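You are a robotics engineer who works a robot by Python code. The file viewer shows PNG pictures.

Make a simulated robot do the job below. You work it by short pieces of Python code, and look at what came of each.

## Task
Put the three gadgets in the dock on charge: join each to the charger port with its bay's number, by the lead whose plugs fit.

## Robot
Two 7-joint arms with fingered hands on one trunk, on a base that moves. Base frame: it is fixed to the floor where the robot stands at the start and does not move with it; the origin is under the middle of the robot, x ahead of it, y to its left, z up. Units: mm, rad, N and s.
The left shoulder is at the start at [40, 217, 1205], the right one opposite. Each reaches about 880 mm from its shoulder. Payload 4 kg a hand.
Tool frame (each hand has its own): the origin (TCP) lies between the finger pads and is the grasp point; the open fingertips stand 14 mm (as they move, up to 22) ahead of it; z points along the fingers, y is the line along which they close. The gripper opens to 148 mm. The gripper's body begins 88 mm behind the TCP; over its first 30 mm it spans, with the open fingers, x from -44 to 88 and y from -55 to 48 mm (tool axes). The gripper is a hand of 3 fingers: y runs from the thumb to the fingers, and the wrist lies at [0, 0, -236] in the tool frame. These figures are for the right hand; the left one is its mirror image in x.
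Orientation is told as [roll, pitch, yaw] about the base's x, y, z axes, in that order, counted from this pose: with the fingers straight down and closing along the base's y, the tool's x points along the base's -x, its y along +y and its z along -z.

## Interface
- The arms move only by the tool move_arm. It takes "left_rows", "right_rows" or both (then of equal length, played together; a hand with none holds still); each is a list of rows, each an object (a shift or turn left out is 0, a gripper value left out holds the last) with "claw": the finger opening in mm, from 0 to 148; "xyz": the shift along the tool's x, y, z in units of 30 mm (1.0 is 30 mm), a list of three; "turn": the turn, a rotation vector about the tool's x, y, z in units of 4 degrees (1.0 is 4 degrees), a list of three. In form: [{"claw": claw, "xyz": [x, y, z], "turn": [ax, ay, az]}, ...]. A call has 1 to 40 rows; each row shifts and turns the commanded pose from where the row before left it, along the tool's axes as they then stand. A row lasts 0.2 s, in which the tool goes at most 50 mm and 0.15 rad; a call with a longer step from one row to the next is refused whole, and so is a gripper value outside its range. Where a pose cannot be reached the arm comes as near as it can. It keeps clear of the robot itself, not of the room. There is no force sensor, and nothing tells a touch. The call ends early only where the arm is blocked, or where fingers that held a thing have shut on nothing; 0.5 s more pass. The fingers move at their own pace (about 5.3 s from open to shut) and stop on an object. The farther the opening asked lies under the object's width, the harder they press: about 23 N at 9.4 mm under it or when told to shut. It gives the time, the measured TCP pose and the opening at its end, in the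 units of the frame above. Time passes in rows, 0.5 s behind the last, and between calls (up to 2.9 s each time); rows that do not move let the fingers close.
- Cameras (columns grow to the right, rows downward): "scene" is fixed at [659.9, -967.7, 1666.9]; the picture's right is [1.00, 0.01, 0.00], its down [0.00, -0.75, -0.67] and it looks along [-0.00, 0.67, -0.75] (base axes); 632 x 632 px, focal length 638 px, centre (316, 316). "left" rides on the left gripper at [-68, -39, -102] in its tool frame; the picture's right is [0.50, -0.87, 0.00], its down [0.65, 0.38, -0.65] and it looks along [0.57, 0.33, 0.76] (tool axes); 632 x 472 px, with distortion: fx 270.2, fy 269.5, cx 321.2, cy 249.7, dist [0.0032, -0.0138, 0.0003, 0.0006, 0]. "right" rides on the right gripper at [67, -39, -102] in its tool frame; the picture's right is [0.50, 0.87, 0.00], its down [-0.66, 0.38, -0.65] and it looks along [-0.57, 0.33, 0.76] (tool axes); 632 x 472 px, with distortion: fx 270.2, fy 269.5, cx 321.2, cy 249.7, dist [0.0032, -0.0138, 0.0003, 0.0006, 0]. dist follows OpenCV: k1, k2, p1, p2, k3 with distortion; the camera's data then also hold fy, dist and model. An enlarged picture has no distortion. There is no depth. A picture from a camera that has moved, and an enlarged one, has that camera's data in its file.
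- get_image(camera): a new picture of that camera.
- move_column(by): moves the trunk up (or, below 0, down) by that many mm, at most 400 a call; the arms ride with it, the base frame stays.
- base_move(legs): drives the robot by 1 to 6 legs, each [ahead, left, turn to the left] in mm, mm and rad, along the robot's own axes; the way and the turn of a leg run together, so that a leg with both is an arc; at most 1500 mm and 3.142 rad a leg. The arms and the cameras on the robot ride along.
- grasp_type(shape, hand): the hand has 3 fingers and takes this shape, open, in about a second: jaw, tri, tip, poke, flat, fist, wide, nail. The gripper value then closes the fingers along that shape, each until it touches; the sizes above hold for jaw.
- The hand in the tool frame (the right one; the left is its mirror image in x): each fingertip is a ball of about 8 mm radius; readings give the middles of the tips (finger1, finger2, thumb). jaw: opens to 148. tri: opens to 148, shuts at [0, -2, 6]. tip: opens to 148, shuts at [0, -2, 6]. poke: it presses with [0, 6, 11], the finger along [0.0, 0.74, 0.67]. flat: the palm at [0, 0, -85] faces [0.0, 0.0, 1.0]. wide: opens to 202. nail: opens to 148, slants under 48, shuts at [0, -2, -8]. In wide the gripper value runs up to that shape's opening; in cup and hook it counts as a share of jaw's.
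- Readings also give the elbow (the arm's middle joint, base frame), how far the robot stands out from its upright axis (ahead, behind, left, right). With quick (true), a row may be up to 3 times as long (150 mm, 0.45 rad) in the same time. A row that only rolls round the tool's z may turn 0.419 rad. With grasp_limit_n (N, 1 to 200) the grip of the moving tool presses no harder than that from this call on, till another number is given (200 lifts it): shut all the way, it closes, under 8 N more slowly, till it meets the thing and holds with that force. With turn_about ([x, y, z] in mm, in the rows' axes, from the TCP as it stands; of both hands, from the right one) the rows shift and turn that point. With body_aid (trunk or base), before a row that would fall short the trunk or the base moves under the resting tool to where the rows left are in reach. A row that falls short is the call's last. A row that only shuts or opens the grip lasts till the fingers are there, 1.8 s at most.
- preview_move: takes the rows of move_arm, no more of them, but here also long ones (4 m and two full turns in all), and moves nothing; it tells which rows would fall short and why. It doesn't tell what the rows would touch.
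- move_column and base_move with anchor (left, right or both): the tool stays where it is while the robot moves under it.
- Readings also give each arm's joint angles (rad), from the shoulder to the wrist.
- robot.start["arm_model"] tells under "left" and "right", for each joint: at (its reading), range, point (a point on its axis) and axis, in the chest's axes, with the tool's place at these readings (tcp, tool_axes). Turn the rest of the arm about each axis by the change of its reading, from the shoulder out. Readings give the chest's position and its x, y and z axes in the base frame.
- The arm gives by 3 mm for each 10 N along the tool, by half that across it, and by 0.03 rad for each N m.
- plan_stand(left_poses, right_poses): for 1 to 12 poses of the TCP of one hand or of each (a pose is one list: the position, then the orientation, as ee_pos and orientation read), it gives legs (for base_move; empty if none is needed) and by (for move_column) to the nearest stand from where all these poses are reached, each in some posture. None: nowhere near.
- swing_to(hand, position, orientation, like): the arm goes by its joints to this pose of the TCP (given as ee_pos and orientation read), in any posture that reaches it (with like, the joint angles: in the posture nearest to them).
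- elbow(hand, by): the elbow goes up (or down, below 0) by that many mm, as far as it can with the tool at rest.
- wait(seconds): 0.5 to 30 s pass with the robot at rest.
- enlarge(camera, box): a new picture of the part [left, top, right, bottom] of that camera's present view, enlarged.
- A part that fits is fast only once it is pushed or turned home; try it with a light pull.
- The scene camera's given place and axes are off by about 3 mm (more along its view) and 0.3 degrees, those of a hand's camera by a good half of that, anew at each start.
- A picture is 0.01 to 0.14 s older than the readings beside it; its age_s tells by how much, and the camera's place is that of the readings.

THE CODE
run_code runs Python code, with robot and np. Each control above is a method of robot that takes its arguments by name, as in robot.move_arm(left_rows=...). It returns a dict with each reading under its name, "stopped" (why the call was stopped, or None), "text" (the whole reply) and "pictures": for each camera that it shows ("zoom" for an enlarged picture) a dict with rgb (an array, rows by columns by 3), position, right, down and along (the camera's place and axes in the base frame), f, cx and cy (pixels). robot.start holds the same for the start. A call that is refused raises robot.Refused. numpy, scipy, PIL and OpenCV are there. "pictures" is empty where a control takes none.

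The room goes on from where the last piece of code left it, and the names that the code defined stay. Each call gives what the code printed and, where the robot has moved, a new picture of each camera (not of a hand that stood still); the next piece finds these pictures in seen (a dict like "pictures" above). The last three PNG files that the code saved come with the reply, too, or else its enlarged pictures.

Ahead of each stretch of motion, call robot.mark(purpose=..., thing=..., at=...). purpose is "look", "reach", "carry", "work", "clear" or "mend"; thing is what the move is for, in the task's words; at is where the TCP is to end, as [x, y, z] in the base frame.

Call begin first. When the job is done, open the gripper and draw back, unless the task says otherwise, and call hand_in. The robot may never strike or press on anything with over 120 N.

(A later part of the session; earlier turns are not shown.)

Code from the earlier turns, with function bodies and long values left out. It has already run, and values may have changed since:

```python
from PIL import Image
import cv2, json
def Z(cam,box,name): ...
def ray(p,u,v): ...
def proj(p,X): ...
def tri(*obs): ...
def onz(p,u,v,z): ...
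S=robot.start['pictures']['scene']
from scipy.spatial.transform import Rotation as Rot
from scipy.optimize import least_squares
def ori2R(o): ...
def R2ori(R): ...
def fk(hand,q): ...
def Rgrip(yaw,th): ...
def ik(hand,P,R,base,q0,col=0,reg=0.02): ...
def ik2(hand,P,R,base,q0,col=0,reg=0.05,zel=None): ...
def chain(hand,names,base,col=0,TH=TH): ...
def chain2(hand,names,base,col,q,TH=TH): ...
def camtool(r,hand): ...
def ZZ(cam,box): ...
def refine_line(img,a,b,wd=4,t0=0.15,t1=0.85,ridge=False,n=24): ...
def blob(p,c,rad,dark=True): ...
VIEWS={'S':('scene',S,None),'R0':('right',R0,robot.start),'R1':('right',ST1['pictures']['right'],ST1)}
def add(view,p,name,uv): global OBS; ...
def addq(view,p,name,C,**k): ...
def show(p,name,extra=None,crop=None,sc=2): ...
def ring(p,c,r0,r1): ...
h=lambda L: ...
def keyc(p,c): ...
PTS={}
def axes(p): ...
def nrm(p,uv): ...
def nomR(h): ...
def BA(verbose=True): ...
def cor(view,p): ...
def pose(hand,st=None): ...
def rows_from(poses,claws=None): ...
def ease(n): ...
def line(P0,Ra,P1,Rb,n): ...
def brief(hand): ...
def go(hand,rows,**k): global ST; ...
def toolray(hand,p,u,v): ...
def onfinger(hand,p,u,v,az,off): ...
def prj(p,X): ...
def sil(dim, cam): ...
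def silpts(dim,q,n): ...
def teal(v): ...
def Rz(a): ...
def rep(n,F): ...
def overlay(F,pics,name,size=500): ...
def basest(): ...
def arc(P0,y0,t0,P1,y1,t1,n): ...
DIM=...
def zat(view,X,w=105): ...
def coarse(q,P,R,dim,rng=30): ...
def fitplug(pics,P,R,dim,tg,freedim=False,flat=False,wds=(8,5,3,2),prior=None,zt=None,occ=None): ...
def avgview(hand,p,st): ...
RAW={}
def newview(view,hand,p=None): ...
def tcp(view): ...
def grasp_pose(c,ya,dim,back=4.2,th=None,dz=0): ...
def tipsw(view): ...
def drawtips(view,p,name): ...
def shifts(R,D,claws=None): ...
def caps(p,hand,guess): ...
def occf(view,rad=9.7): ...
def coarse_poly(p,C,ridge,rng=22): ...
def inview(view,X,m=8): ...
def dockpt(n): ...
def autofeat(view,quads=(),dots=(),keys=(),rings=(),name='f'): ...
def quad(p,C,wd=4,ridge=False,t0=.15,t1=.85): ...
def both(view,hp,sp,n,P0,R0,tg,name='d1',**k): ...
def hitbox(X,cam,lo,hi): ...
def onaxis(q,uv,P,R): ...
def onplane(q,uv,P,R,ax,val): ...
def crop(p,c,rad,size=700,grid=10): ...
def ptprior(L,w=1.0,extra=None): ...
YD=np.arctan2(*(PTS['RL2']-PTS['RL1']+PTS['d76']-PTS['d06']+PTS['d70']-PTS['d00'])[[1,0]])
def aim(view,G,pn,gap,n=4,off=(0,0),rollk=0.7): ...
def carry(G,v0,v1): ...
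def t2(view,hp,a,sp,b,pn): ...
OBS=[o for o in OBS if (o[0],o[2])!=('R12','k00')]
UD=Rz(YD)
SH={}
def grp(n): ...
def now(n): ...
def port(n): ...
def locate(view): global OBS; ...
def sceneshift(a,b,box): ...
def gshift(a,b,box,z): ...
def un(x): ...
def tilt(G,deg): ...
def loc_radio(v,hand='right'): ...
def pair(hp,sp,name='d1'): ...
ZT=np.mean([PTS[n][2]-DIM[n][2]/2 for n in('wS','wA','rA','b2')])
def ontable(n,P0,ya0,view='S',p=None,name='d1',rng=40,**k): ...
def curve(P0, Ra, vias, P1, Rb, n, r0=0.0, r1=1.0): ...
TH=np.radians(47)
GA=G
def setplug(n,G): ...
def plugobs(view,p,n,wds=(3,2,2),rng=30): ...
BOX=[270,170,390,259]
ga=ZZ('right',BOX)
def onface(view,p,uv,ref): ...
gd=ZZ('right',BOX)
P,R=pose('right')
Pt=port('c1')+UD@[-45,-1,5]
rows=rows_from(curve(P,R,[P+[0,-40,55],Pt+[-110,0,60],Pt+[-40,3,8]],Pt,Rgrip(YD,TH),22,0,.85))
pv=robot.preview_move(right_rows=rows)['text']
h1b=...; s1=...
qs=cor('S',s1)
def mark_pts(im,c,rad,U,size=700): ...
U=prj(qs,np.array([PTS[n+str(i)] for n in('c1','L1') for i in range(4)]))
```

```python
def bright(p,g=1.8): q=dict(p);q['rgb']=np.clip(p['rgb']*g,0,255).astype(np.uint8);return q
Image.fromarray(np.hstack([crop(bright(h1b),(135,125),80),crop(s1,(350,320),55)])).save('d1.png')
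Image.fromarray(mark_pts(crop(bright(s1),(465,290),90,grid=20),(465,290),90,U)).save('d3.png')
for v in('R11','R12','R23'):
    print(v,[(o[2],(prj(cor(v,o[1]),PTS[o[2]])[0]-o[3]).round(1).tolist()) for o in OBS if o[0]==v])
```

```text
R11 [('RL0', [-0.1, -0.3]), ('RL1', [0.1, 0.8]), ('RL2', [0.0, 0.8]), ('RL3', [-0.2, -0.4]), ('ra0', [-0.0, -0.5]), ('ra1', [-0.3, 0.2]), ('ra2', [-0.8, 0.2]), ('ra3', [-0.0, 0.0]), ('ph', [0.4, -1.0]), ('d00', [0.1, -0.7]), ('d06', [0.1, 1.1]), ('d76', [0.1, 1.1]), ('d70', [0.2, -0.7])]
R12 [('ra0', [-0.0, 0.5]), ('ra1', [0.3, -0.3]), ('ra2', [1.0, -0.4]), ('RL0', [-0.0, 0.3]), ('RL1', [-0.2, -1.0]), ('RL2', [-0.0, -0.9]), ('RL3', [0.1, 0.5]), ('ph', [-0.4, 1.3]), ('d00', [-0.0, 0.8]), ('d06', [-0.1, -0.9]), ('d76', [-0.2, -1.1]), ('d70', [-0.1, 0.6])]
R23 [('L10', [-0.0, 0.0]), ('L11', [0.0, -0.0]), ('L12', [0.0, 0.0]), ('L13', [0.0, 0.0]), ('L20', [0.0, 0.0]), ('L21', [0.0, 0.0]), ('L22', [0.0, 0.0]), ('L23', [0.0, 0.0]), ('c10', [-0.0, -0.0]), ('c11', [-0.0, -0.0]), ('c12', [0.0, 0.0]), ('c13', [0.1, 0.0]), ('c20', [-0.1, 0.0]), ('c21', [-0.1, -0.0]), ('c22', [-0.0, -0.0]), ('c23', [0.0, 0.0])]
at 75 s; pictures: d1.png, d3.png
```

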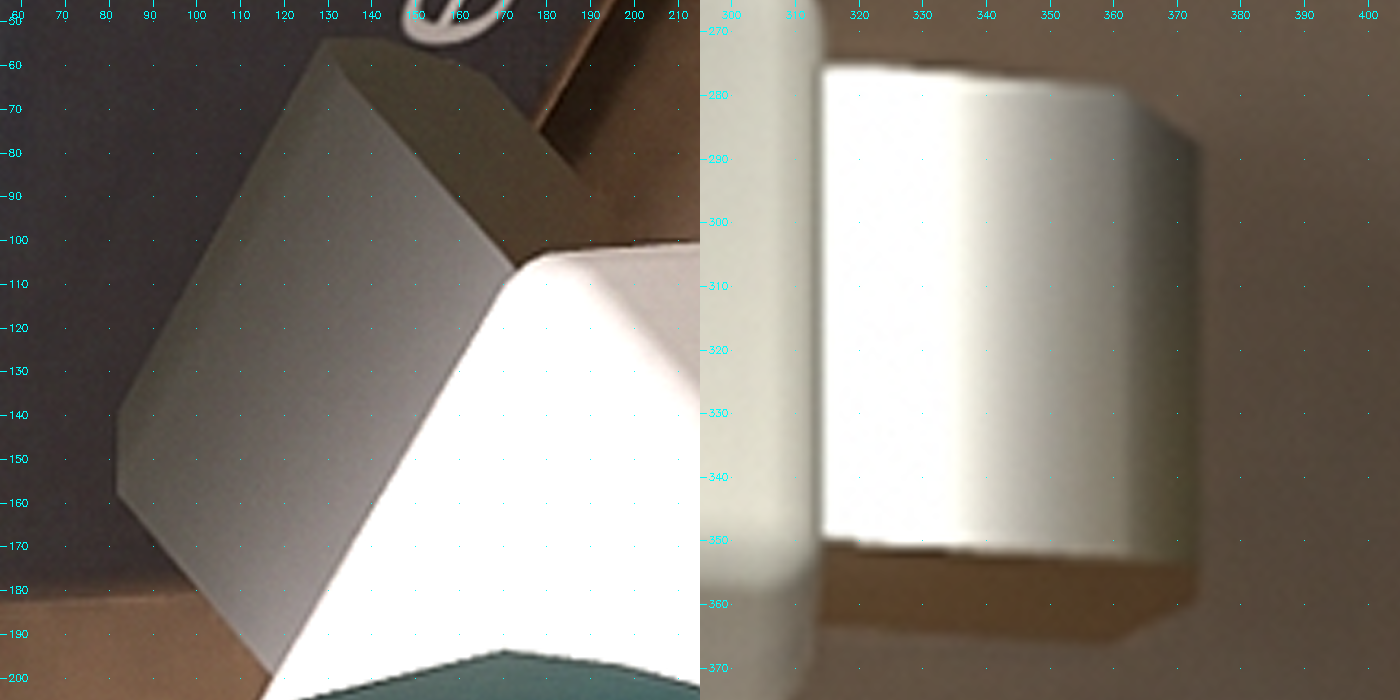

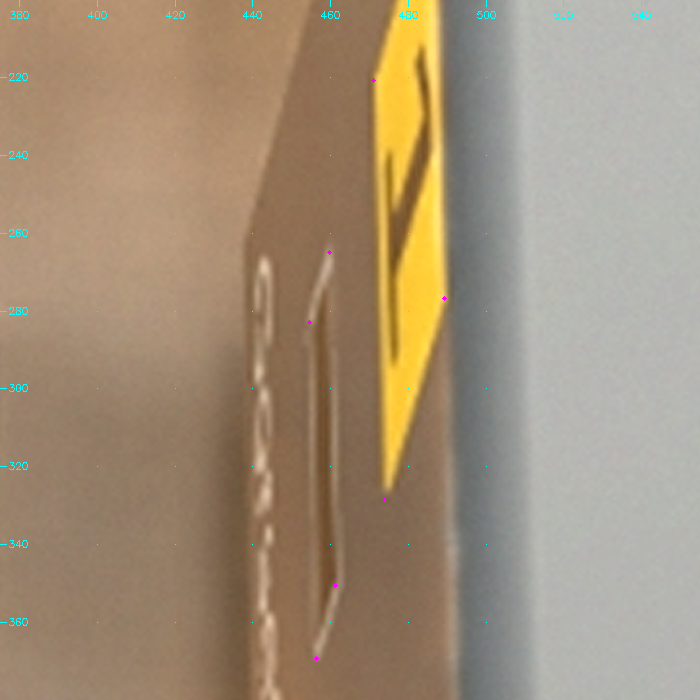

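```python
KP=[((128,54.5),(373.5,353.5)),((81.8,139.5),(374,288)),((82,158),(362,279)),((165,62),(358.5,366.5)),((393.3,418.5),(81.5,303.3))]
Xs=[t2('R23',h1b,a,s1,b,'c1') for a,b in KP]
for x in Xs:print(x)
print([(PTS['c1%d'%i]-port('c1'))@UD for i in range(4)])
def kpm(m):
    tl,tw,th,cl,cw,ch,sr=m
    return dict(tr=[tl,-tw,th],tl=[tl,tw,th],cl=[tl-cl,cw,ch],cr=[tl-cl,-cw,ch],crb=[tl-cl,-cw,-ch],clb=[tl-cl,cw,-ch],trb=[tl,-tw,-th],tlb=[tl,tw,-th],s=[-sr,0,0],tip=[tl,0,0])
def kpfit(L,m,pn,x0=None,free=False):
    m=np.array(m,float)
    def un(x): return port(pn)+UD@x[:3],UD@Rot.from_euler('xyz',x[3:6],degrees=True).as_matrix(),m+x[6:]
    def f(x):
        P,R,mm=un(x);K=kpm(mm)
        return np.r_[np.concatenate([prj(q,P+R@K[k])[0]-uv for q,k,uv in L]),x[3]*.1,x[6:]*(np.array([100,.5,.5,.5,.5,.5,.5]) if free else 100)]
    s=least_squares(f,np.r_[-15,np.zeros(12)]);P,R,mm=un(s.x)
    print('tip',(P+R[:,0]*mm[0]-port(pn))@UD,'rpy',s.x[3:6],'res',np.abs(s.fun[:-8]).max().round(1),mm if free else '')
    return dict(P=P,R=R,tg=[mm[0],2*mm[4],2*mm[5]],m=mm)
qh=cor('R23',h1b)
L=[x for k,(a,b) in zip(['tr','tl','cl','crb','s'],KP) for x in((qh,k,a),(qs,k,b))]
G=kpfit(L,[9.3,5.6,1.2,2,6.1,2.1,35],'c1',free=True);G['dim']=DIM['wA'];MA=G['m'];overlay(G,[qh,qs],'d1',700)
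print((tipsw('R23')-G['P'])@G['R'])
```

```text
(array([-12.92,  -7.52,   0.77]), 0.01)
(array([-12.7 ,   3.38,   0.44]), 0.07)
(array([-14.62,   4.17,   1.4 ]), 0.04)
(array([-14.81,  -8.25,  -2.44]), 0.01)
(array([-56.8 ,  -1.67,  -2.71]), 0.02)
[array([0.03, 6.92, 3.14]), array([-0.06, -7.01,  3.23]), array([ 0.  , -7.  , -3.18]), array([ 0.03,  7.09, -3.19])]
tip [-12.75  -2.08  -0.39] rpy [-1.17 -3.23 -0.69] res 0.9 [ 9.3   5.44  1.    1.98  6.05  2.24 34.77]
[[-22.07 -13.56   4.26]
 [-22.53  12.85   4.28]
 [-18.74  -1.61  11.64]]
at 75 s; pictures: d1.png
```

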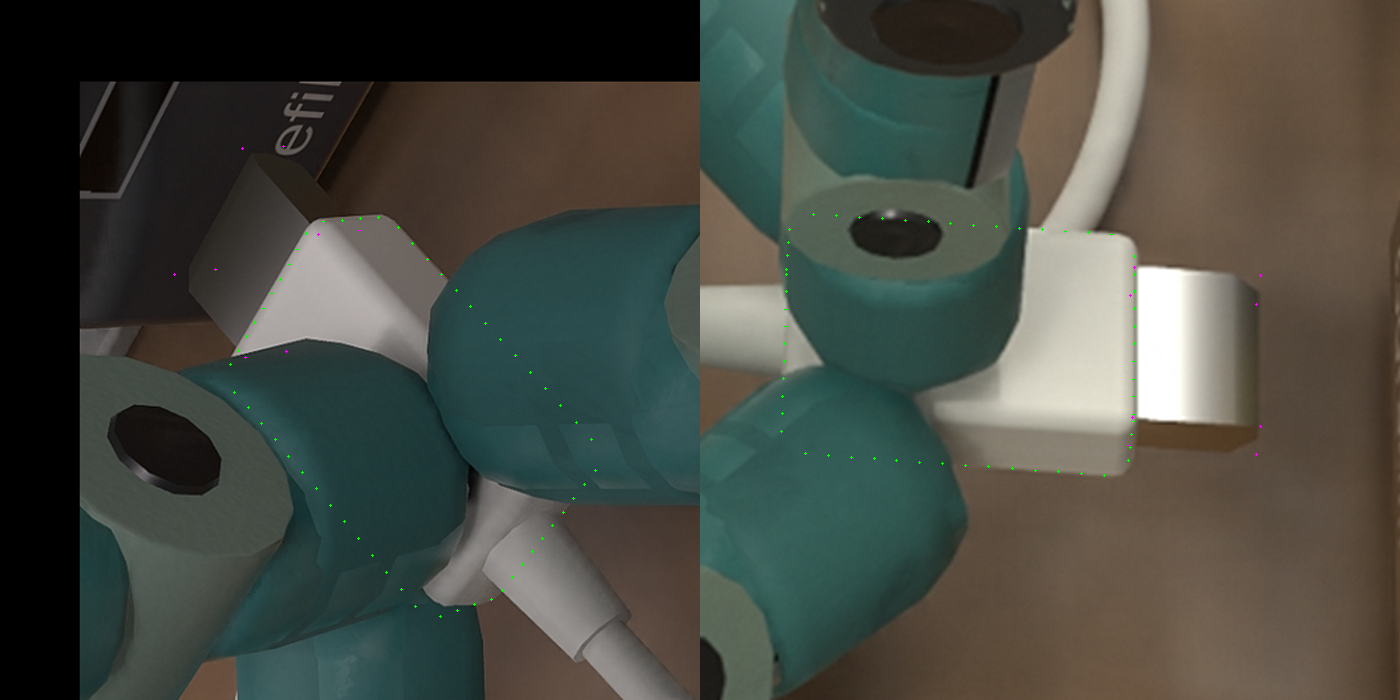

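```python
def track(pa,pb,uv,guess=None,half=14,rng=25):
    A=pa['rgb'].astype(np.float32);B=pb['rgb'].astype(np.float32);g=uv if guess is None else guess
    t=cv2.getRectSubPix(A,(2*half+1,2*half+1),(float(uv[0]),float(uv[1])));w=cv2.getRectSubPix(B,(2*(half+rng)+1,)*2,(float(g[0]),float(g[1])))
    r=cv2.matchTemplate(w,t,cv2.TM_CCOEFF_NORMED);j,i=np.unravel_index(np.argmax(r),r.shape);j=np.clip(j,1,2*rng-1);i=np.clip(i,1,2*rng-1)
    sub=lambda a,b,c:0.5*(a-c)/(a-2*b+c)
    return np.array([g[0]+i-rng+sub(*r[j,i-1:i+2]),g[1]+j-rng+sub(*r[j-1:j+2,i])]),round(float(r[j,i]),2)
def retrack(G,v0,h0,s0,v1,h1,s1,pn,Xs=None,name='d1'):
    # follow a front corner and the strain relief's end in both cameras
    Xs=Xs or [[-.4,-(G['dim'][1]/2-.4)*(1 if VIEWS[v1][0]=='right' else -1),1.5],[-G['m'][6],0,0]]
    Pp,Rp=carry(G,v0,v1);L=[]
    for X in Xs:
        for pa,pb,va,vb in((h0,h1,v0,v1),(s0,s1,'S','S')):
            u0=prj(cor(va,pa),G['P']+G['R']@X)[0];g=prj(cor(vb,pb),Pp+Rp@X)[0];u,c=track(pa,pb,u0,g,22);L.append((cor(vb,pb),X,u));print(c,u-g,end=' | ')
    def un(x): return Pp+x[:3],Rp@Rot.from_rotvec(x[3:]/57.3).as_matrix()
    s=least_squares(lambda x:np.r_[ptprior(L)(*un(x)),x[3]*3],np.zeros(6));P,R=un(s.x)
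    H=dict(G);H['P'],H['R']=P,R
    print('\ntip',(P+R[:,0]*G['tg'][0]-port(pn))@UD,'rpy',Rot.from_matrix(UD.T@R).as_euler('xyz',degrees=True),'res',np.abs(s.fun).max().round(1),'\npinch',((tipsw(v1)-P)@R).round(1).tolist())
    if name: overlay(H,[cor(v1,h1),cor('S',s1)],name,700)
    return H
go('right',aim('R23',G,'c1',2.0))
newview('R24','right');h2=ZZ('right',BOX);s2=zat('S',port('c1')+[-22,0,0],75)
autofeat('R24',quads=['L1','L2','c2'],name=None);locate('R24')
G2=retrack(G,'R23',h1b,s1,'R24',h2,s2,'c1')
```

```text
t 76.6 stop None pos [761.0, -599.3, 907.5] ori [-0.767, -0.019, 1.5] open 21.2 
 tips [[12.6, 1.4, 2.0], [-13.8, 2.0, 2.3], [0.5, -6.0, -0.7]] q [2.0, 0.96, -2.072, 1.55, -2.114, 0.96, 0.579] el [334.8, -703.5, 1107.2] chest [85.8, -201.0, 1026.4]
locate R24 12 max 0.9 [-0.58 -0.54 -0.82  0.52 -0.23 -0.89]
0.99 [-0.48  0.03] | 0.98 [-0.01  0.03] | 0.98 [ 0.61 -0.81] | 0.99 [1.07 0.23] | 
tip [-1.49  1.39 -1.28] rpy [-0.38 -0.94 -0.41] res 0.5 
pinch [[-22.1, -13.8, 4.7], [-22.7, 12.6, 4.7], [-18.7, -1.8, 12.0]]
at 77 s; pictures: scene, right, d1.png
```

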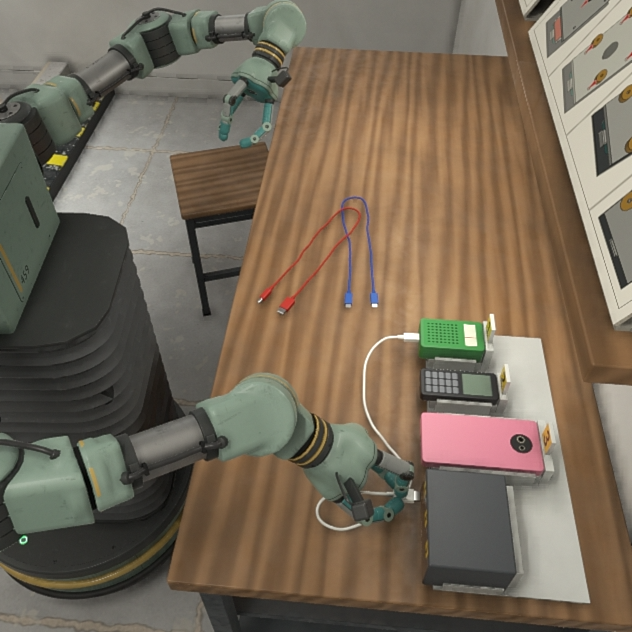

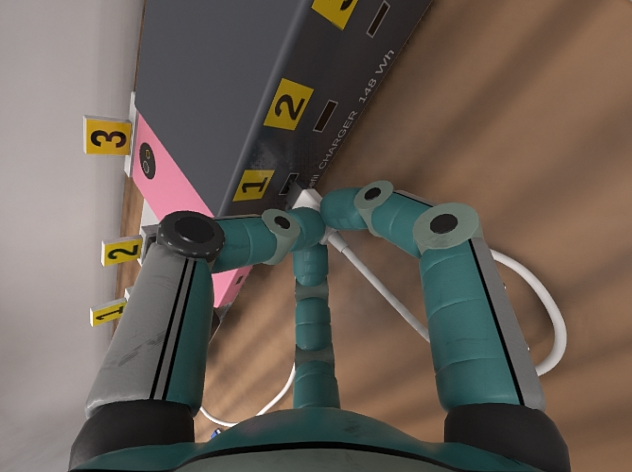

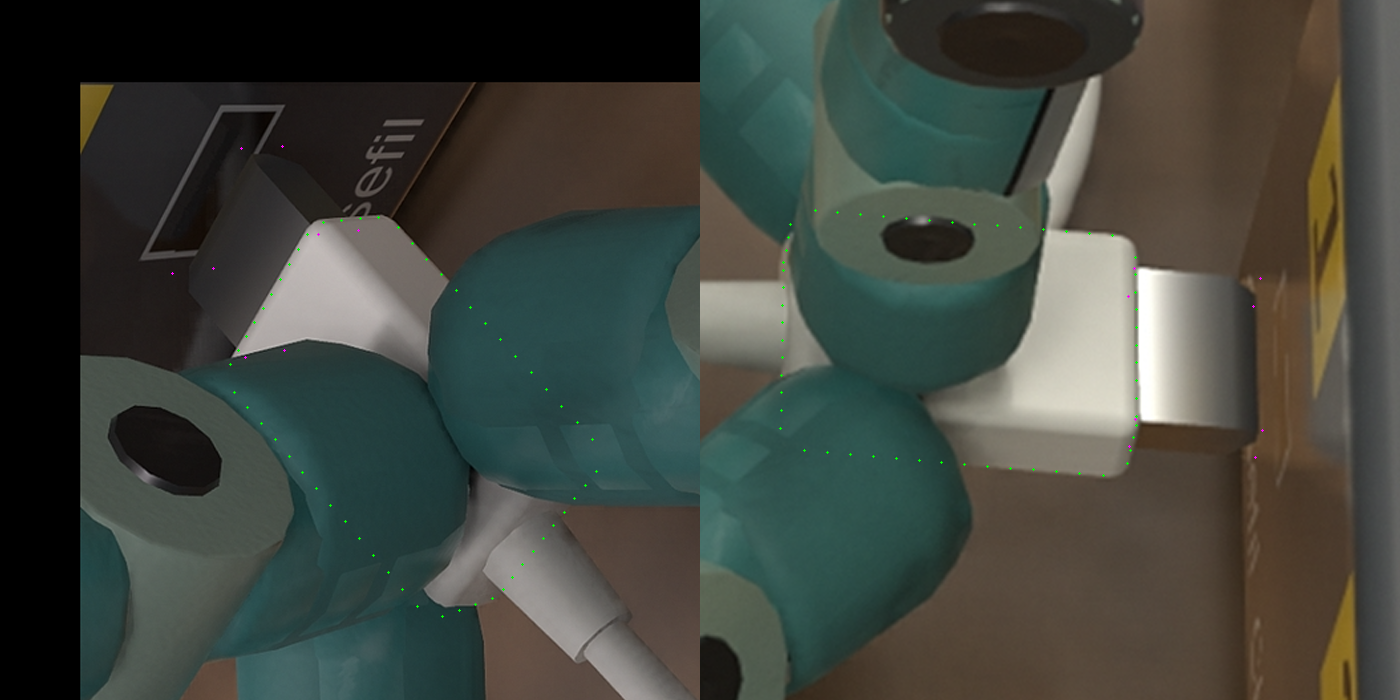

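```python
def loc_ch(v,hand='right',quads=('L1','L2','c2')):
    newview(v,hand);autofeat(v,quads=list(quads),name=None);locate(v)
P,R=tcp('R24')
robot.mark(purpose='work',thing='white lead, wide plug into charger port 1',at=(P+UD@[11.5,-1.4,1.3]).tolist())
go('right',shifts(R,[UD@[.7,-1.3,1.3]]))
loc_ch('R25');h3=ZZ('right',BOX);s3=zat('S',port('c1')+[-22,0,0],75)
G3=retrack(G,'R23',h1b,s1,'R25',h3,s3,'c1')
```

```text
t 77.1 stop None pos [761.2, -601.9, 910.4] ori [-0.767, -0.019, 1.5] open 21.2 
 tips [[12.6, 1.4, 2.0], [-13.8, 2.0, 2.3], [0.5, -6.0, -0.7]] q [2.002, 0.962, -2.072, 1.545, -2.107, 0.962, 0.571] el [335.7, -703.6, 1111.8] chest [85.7, -201.1, 1026.4]
locate R25 12 max 0.7 [-0.25 -0.3   0.39  0.48 -0.36 -0.69]
0.99 [-0.33 -0.04] | 0.98 [ 0.02 -0.45] | 0.99 [ 0.8  -0.98] | 0.98 [ 0.93 -0.  ] | 
tip [-0.92 -0.42  0.21] rpy [-0.41 -0.99 -0.47] res 0.5 
pinch [[-22.1, -13.8, 4.7], [-22.7, 12.6, 4.8], [-18.7, -1.8, 12.1]]
at 77 s; pictures: scene, d1.png
```

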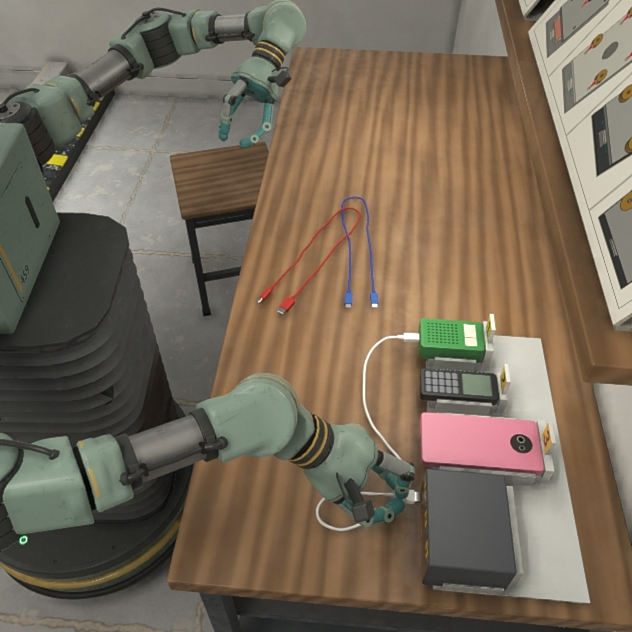

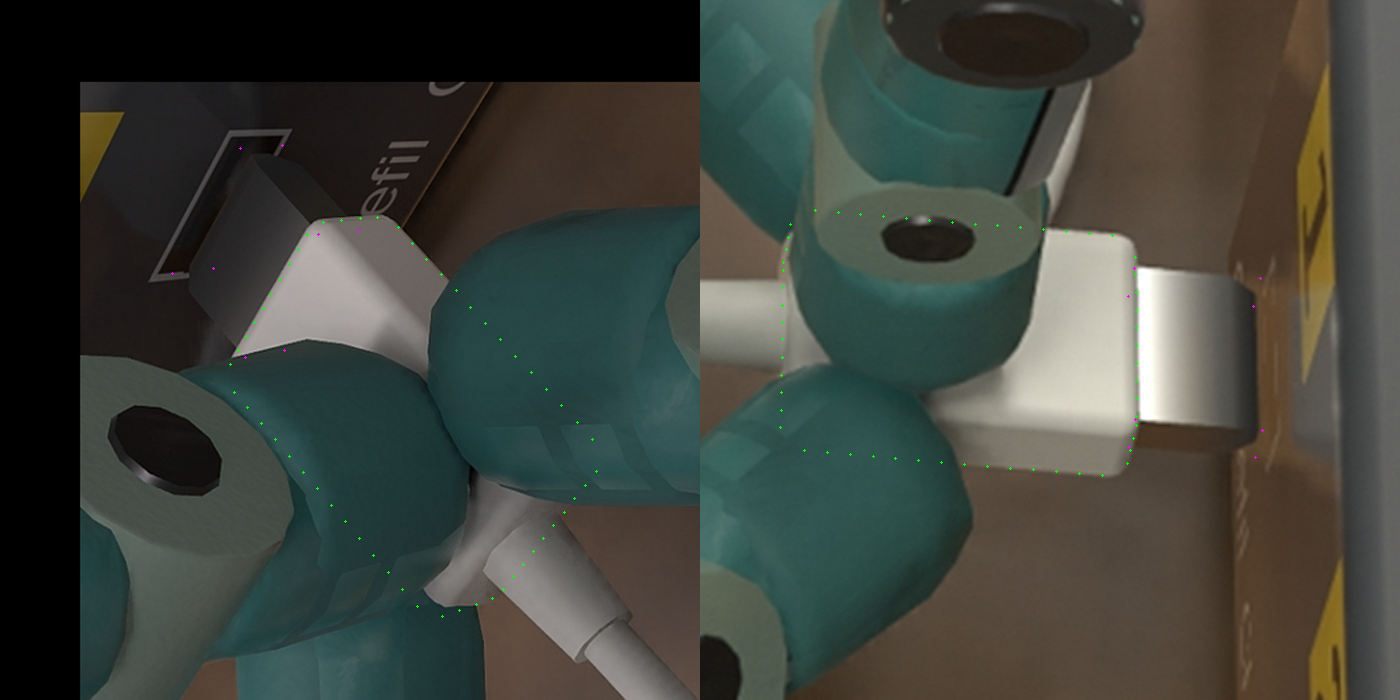

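```python
P,R=tcp('R25')
go('right',shifts(R,[UD@[2,.3,-.05],UD@[2,.1,0],UD@[2,0,-.1],UD@[2,0,-.3]]))
h4=ZZ('right',BOX);s4=zat('S',port('c1')+[-22,0,0],75)
SH['ch']=gshift(s1,s4,(475,60,560,130),937);print(SH['ch']@UD)
loc_ch('R26');print((tcp('R26')[0]-P)@UD)
G4=retrack(G,'R23',h1b,s1,'R26',h4,s4,'c1')
```

```text
t 78.3 stop None pos [768.4, -602.1, 910.6] ori [-0.765, -0.019, 1.496] open 21.2 
 tips [[12.6, 1.4, 2.0], [-13.0, 2.2, 1.9], [0.5, -6.0, -0.7]] q [1.988, 0.942, -2.063, 1.504, -2.084, 0.953, 0.548] el [346.0, -697.7, 1110.2] chest [84.6, -200.2, 1026.0]
[0.37 0.26 0.  ]
locate R26 12 max 0.9 [ 0.01  0.12  0.23 -0.79  0.83 -2.92]
[6.54 0.43 0.17]
0.99 [7.17 7.85] | 0.94 [-7.25 -0.06] | 0.98 [6.69 7.18] | 0.99 [-5.4  -0.78] | 
tip [ 4.2  -0.06 -0.18] rpy [-0.39  0.27 -0.02] res 1.1 
pinch [[-21.2, -13.7, 4.6], [-22.1, 11.9, 4.7], [-17.9, -1.8, 12.0]]
at 78 s; pictures: scene, right, d1.png
```

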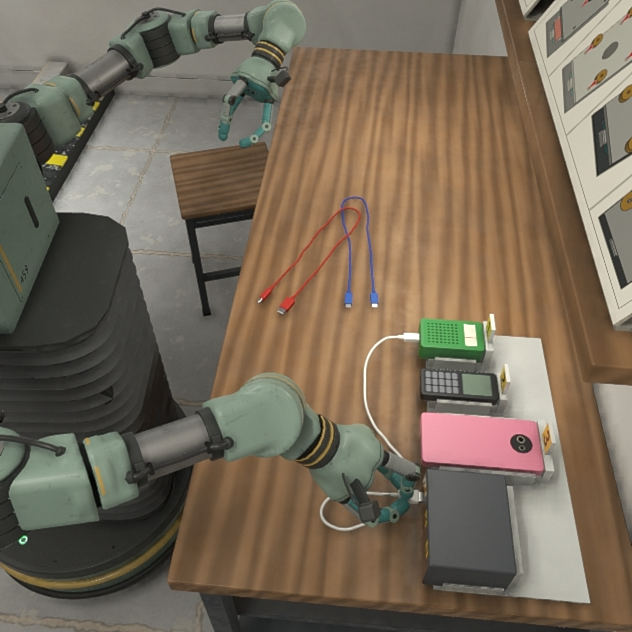

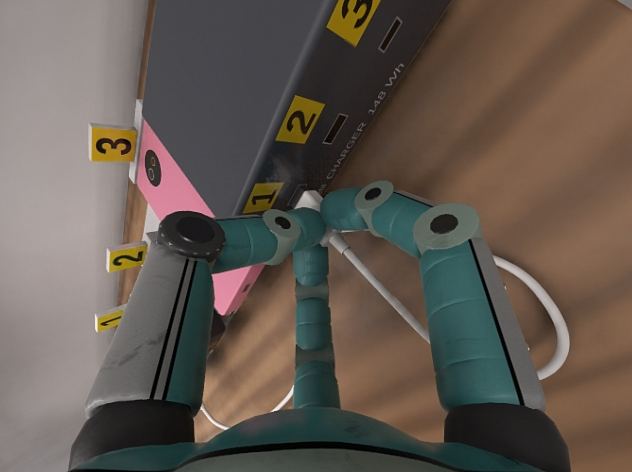

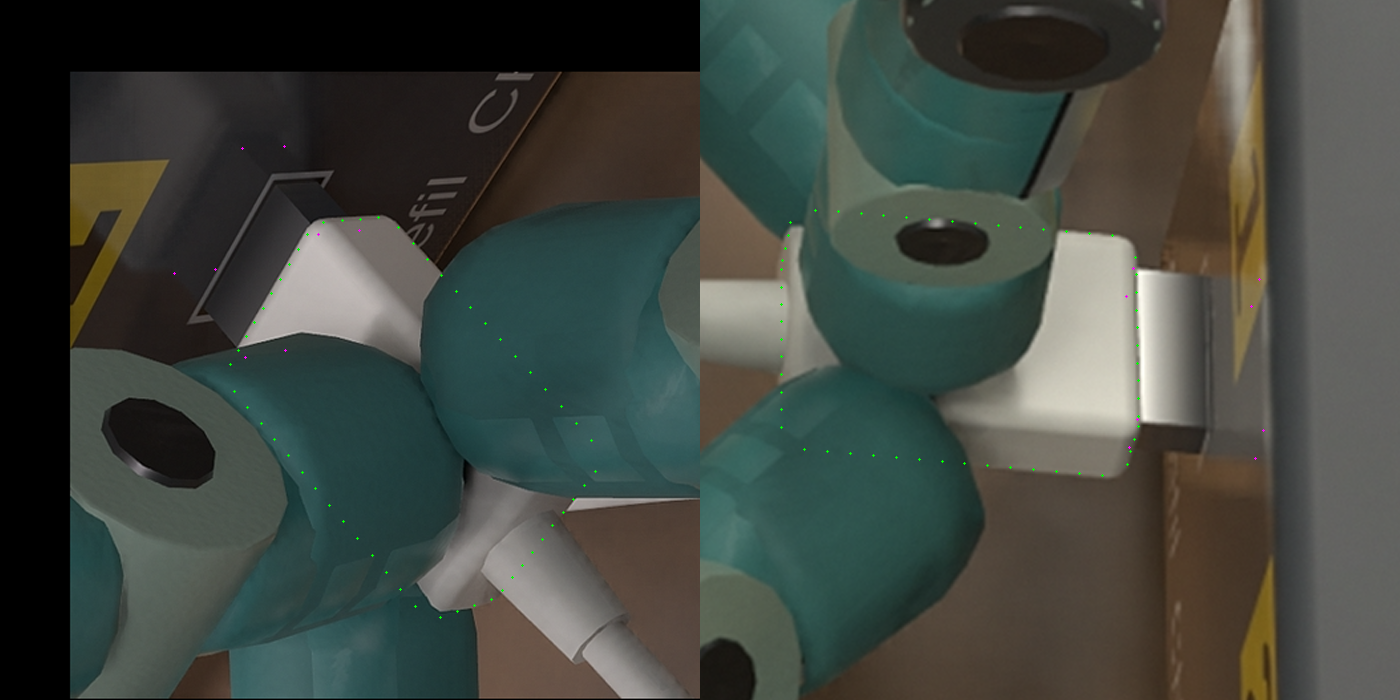

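```python
P,R=tcp('R26')
go('right',shifts(R,[UD@[1.5,0,-.45]]*2))
h5=ZZ('right',BOX);s5=zat('S',port('c1')+[-22,0,0],75)
loc_ch('R27',quads=('L2','c2','c3'));print((tcp('R27')[0]-P)@UD)
G5=retrack(G4,'R26',h4,s4,'R27',h5,s5,'c1')
```

```text
t 79.0 stop None pos [770.4, -602.7, 908.8] ori [-0.765, -0.019, 1.496] open 21.2 
 tips [[12.6, 1.4, 2.0], [-13.0, 2.2, 1.9], [0.5, -6.0, -0.7]] q [1.983, 0.937, -2.061, 1.492, -2.077, 0.949, 0.541] el [343.7, -696.1, 1110.8] chest [84.0, -200.6, 1026.2]
locate R27 12 max 1.6 [-1.12 -0.27  0.52 -0.88  0.65 -2.06]
[ 2.22 -0.01 -0.96]
1.0 [0.73 5.02] | 0.98 [-5.95 -2.74] | 0.98 [8.11 2.59] | 0.98 [-6.97  1.82] | 
tip [ 5.32 -0.03 -0.32] rpy [-0.35  0.57  1.43] res 1.1 
pinch [[-20.5, -13.0, 3.6], [-20.7, 12.6, 3.8], [-16.9, -1.2, 11.0]]
at 79 s; pictures: scene, d1.png
```

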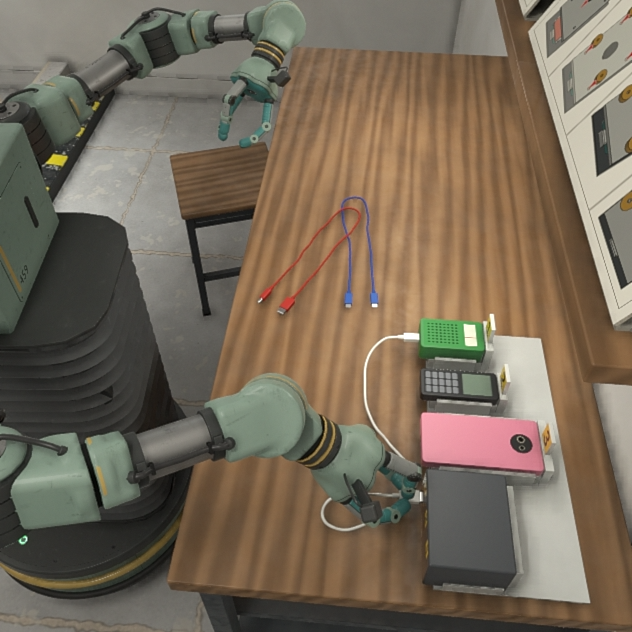

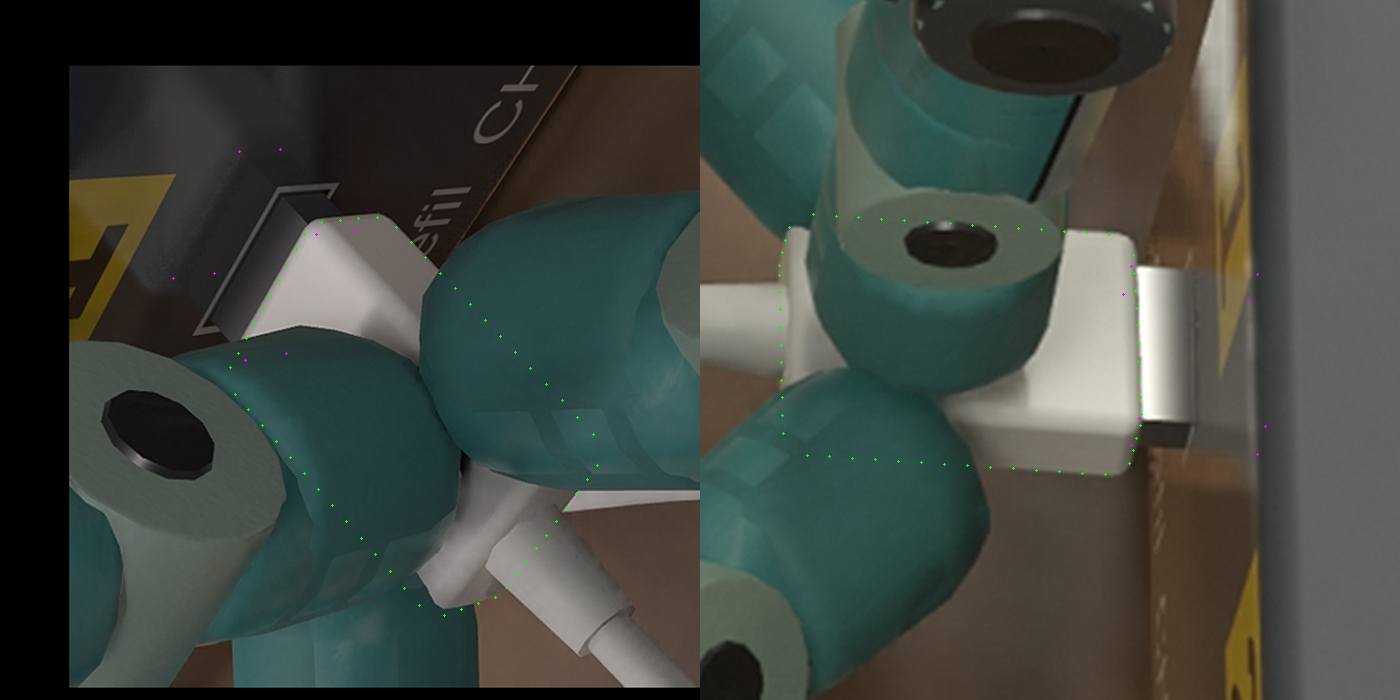

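```python
P,R=tcp('R27')
go('right',shifts(R,[UD@[1.8,.35,-.3]]*2))
h6=ZZ('right',BOX);s6=zat('S',port('c1')+[-22,0,0],75)
loc_ch('R28',quads=('L2','c2','c3'));print((tcp('R28')[0]-P)@UD)
G6=retrack(G5,'R27',h5,s5,'R28',h6,s6,'c1')
```

```text
t 79.8 stop None pos [774.4, -601.3, 909.4] ori [-0.768, -0.02, 1.498] open 21.2 
 tips [[12.6, 1.4, 2.0], [-13.0, 2.2, 1.9], [0.5, -6.0, -0.7]] q [1.976, 0.927, -2.058, 1.475, -2.068, 0.944, 0.534] el [346.6, -694.4, 1106.2] chest [84.1, -200.7, 1026.2]
locate R28 12 max 1.5 [-0.15 -0.83  0.41 -0.78  1.21 -1.87]
[ 4.01  0.5  -0.24]
0.99 [ 1.05 -2.82] | 0.8 [-15.3    2.85] | 0.99 [-2.08  0.22] | 0.99 [ 1.57 -0.96] | 
tip [ 7.41 -0.44  0.18] rpy [-0.1   7.35  4.77] res 9.0 
pinch [[-19.3, -10.5, -0.4], [-18.1, 15.1, -0.2], [-16.0, 1.2, 7.4]]
at 80 s; pictures: scene, right, d1.png
```

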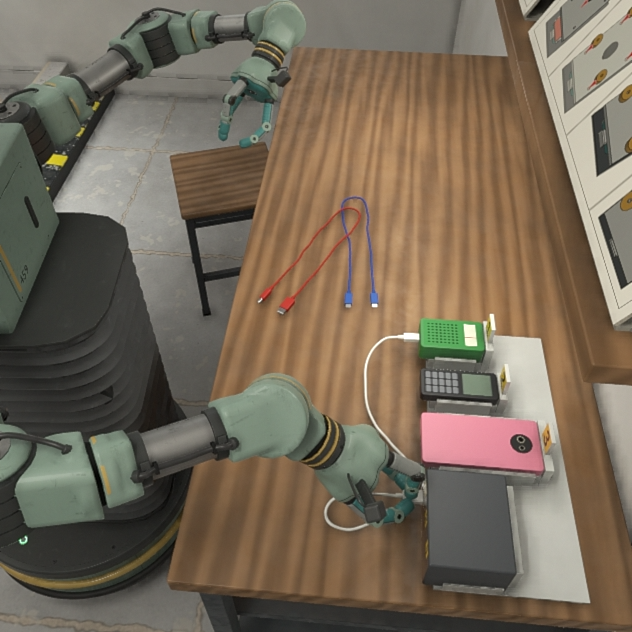

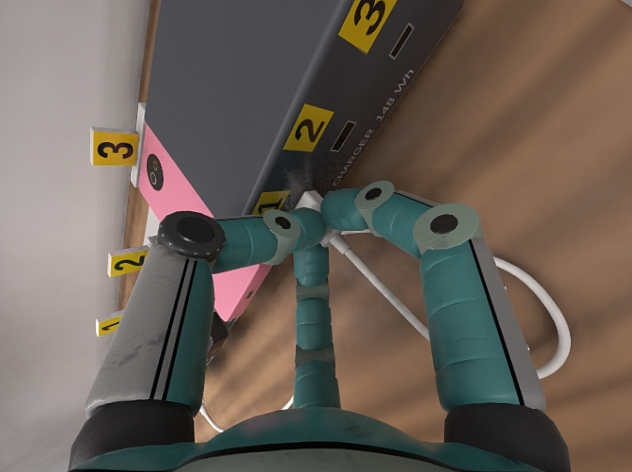

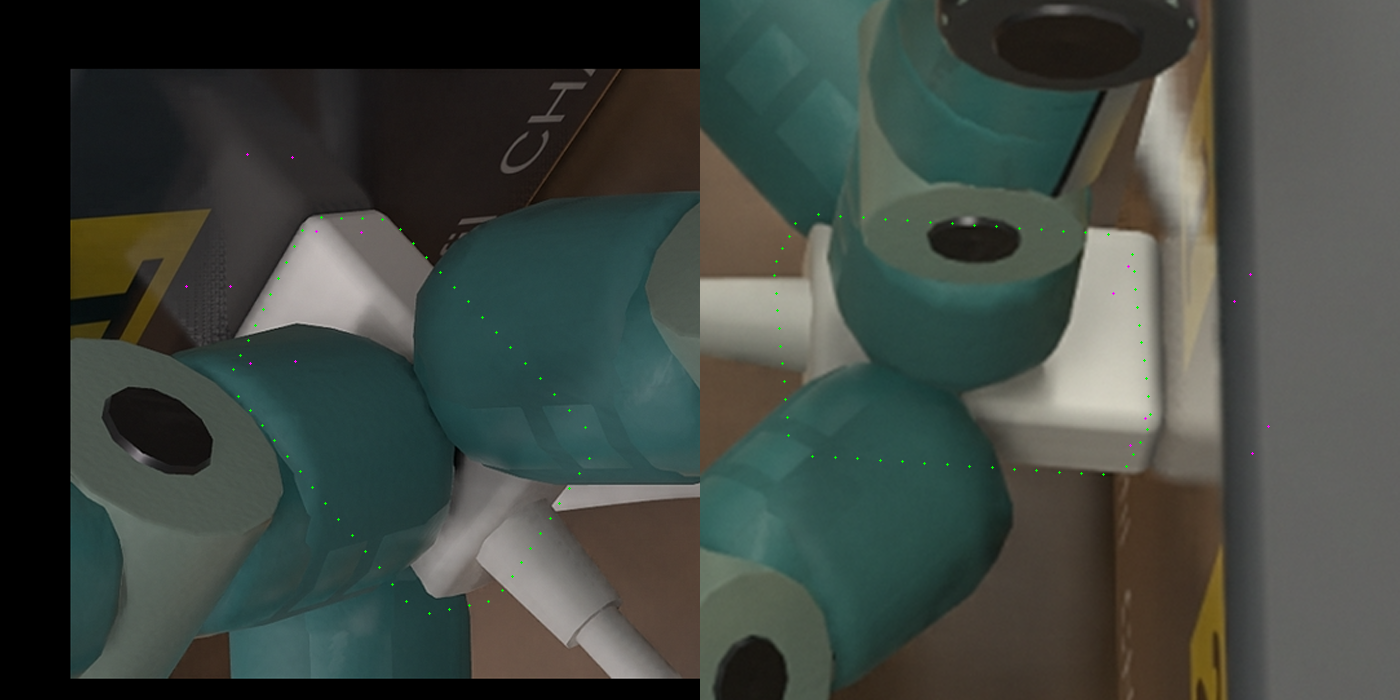

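```python
def depth(G0,s0,sN,pn,guess):
    X=G0['P']-G0['R'][:,0]*G0['m'][6];u0=prj(cor('S',s0),X)[0]
    g=prj(cor('S',sN),port(pn)+UD@[guess-G0['m'][0]-G0['m'][6],0,0])[0];u,c=track(s0,sN,u0,g,20,35)
    Y=(onz(cor('S',sN),u[0]+.5,u[1]+.5,port(pn)[2])-port(pn))@UD;return 'gap %.2f side %.2f match %.2f'%(-Y[0]-G0['m'][6],Y[1],c)
print(depth(G,s1,s6,'c1',9.3))
P,R=tcp('R28')
robot.mark(purpose='work',thing='white lead, light pull on the plug in charger port 1',at=(P+UD@[-1.5,0,0]).tolist())
go('right',shifts(R,[UD@[-2.2,0,.45]]*2))
s7=zat('S',port('c1')+[-22,0,0],75);h7=ZZ('right',BOX)
print(depth(G,s1,s7,'c1',9.3),'ch',gshift(s6,s7,(475,60,560,130),937)@UD,'finger',gshift(s6,s7,(200,420,300,520),915)@UD)
GWA=(G,s1)
pair(h7,s7)
```

```text
gap -0.26 side -0.32 match 0.99
t 80.7 stop None pos [772.7, -602.9, 909.5] ori [-0.769, -0.02, 1.5] open 21.2 
 tips [[13.1, 1.0, 1.4], [-12.4, 0.3, 1.9], [0.6, -7.0, 0.7]] q [1.979, 0.939, -2.058, 1.496, -2.086, 0.946, 0.548] el [345.2, -695.5, 1107.7] chest [85.7, -201.3, 1026.0]
gap -0.25 side -0.57 match 0.98 ch [-0.04  0.01  0.  ] finger [-1.24 -0.07  0.  ]
at 81 s; pictures: scene, d1.png
```

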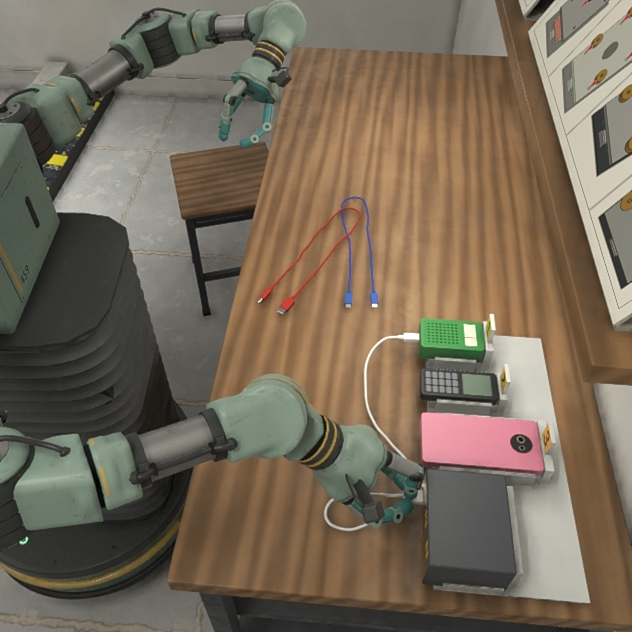

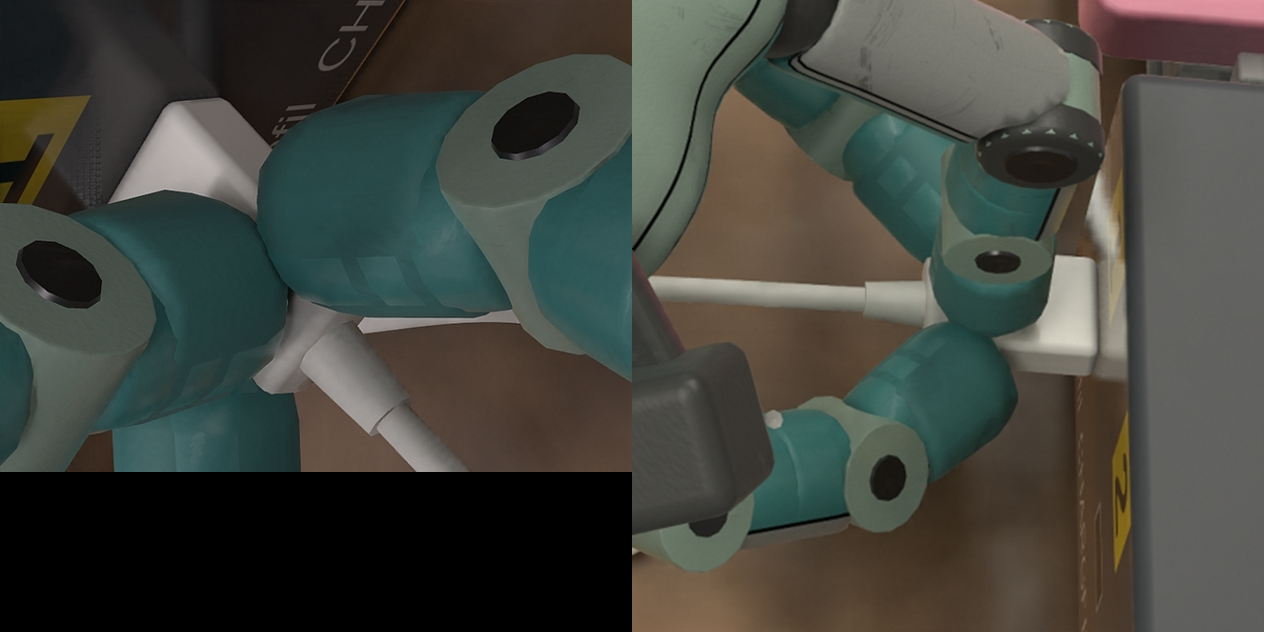

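```python
def release(hand,P,R,c0,pull=1.2,tiltd=10,pin=(0,2,2)):
    pin=np.array(pin,float);X=P+R@pin;ps=[(P,R)]
    steps=[([-pull,0,.3],0),([0,0,2],.3),([0,0,2.5],.7),([-2.5,0,2.5],1),([-4,0,4],1),([-7,0,12],1)]
    for d,a in steps:
        X=X+UD@d;Rn=Rot.from_rotvec(-UD[:,1]*np.radians(tiltd*a)).as_matrix()@R;ps.append((X-Rn@pin,Rn))
    return ps,[None,None,c0+4,c0+8,c0+12,c0+15]
P,R=pose('right');ps,cl=release('right',P,R,13)
Pp=np.array([540,-660,1000.])
c2_=curve(*ps[-1],[ps[-1][0]+[-40,0,50]],Pp,Rgrip(0.1,np.radians(42)),9)
rows=rows_from(ps+c2_[1:],cl+[None]+[60]*8)
pv=robot.preview_move(right_rows=rows)['text'];print(pv)
if pv.startswith('every'):
    robot.mark(purpose='clear',thing='white lead, wide plug',at=Pp.tolist())
    go('right',rows)
    s8=zat('S',port('c1')+[-22,0,0],75)
    SH['ch']=gshift(s1,s8,(475,60,560,130),937);print(SH['ch']@UD,depth(G,s1,s8,'c1',9.3))
for X in ([170,-800,0],[170,-1100,0],[600,-1100,0],[400,-1100,900],[610,-960,900],[446,-500,0]): print(X,proj(RAW['R1'],X))
print(onz(cor('S',S),168,583,ZT),onz(cor('S',S),294,48,ZT))
```

```text
every row is in reach
right fingertips at the last pose, as now bent (base frame): [[542.0, -672.0, 998.0], [539.0, -646.0, 998.0], [545.0, -659.0, 1004.0]]
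t 84.3 stop None pos [541.0, -660.0, 1001.0] ori [-0.731, -0.004, 1.673] open 59.2 
 tips [[33.4, 19.5, 6.0], [-32.9, 18.7, 5.7], [-0.3, -37.5, 6.0]] q [2.541, 1.539, -2.028, 2.033, -2.073, 1.595, -0.059] el [153.5, -783.1, 1049.3] chest [84.8, -201.4, 1025.1]
[ 0.11 -0.03  0.  ] gap -0.21 side 0.64 match 0.99
[170, -800, 0] [ 297.41 -124.1 ]
[170, -1100, 0] [ 190.96 -222.73]
[600, -1100, 0] [162.52 -16.23]
[400, -1100, 900] [-590.82 -684.22]
[610, -960, 900] [-68.31   8.88]
[446, -500, 0] [335.13  44.55]
[ 479.74 -701.76  870.69] [589.05 684.67 870.69]
at 84 s; pictures: scene, right, 304_zoom.png
```

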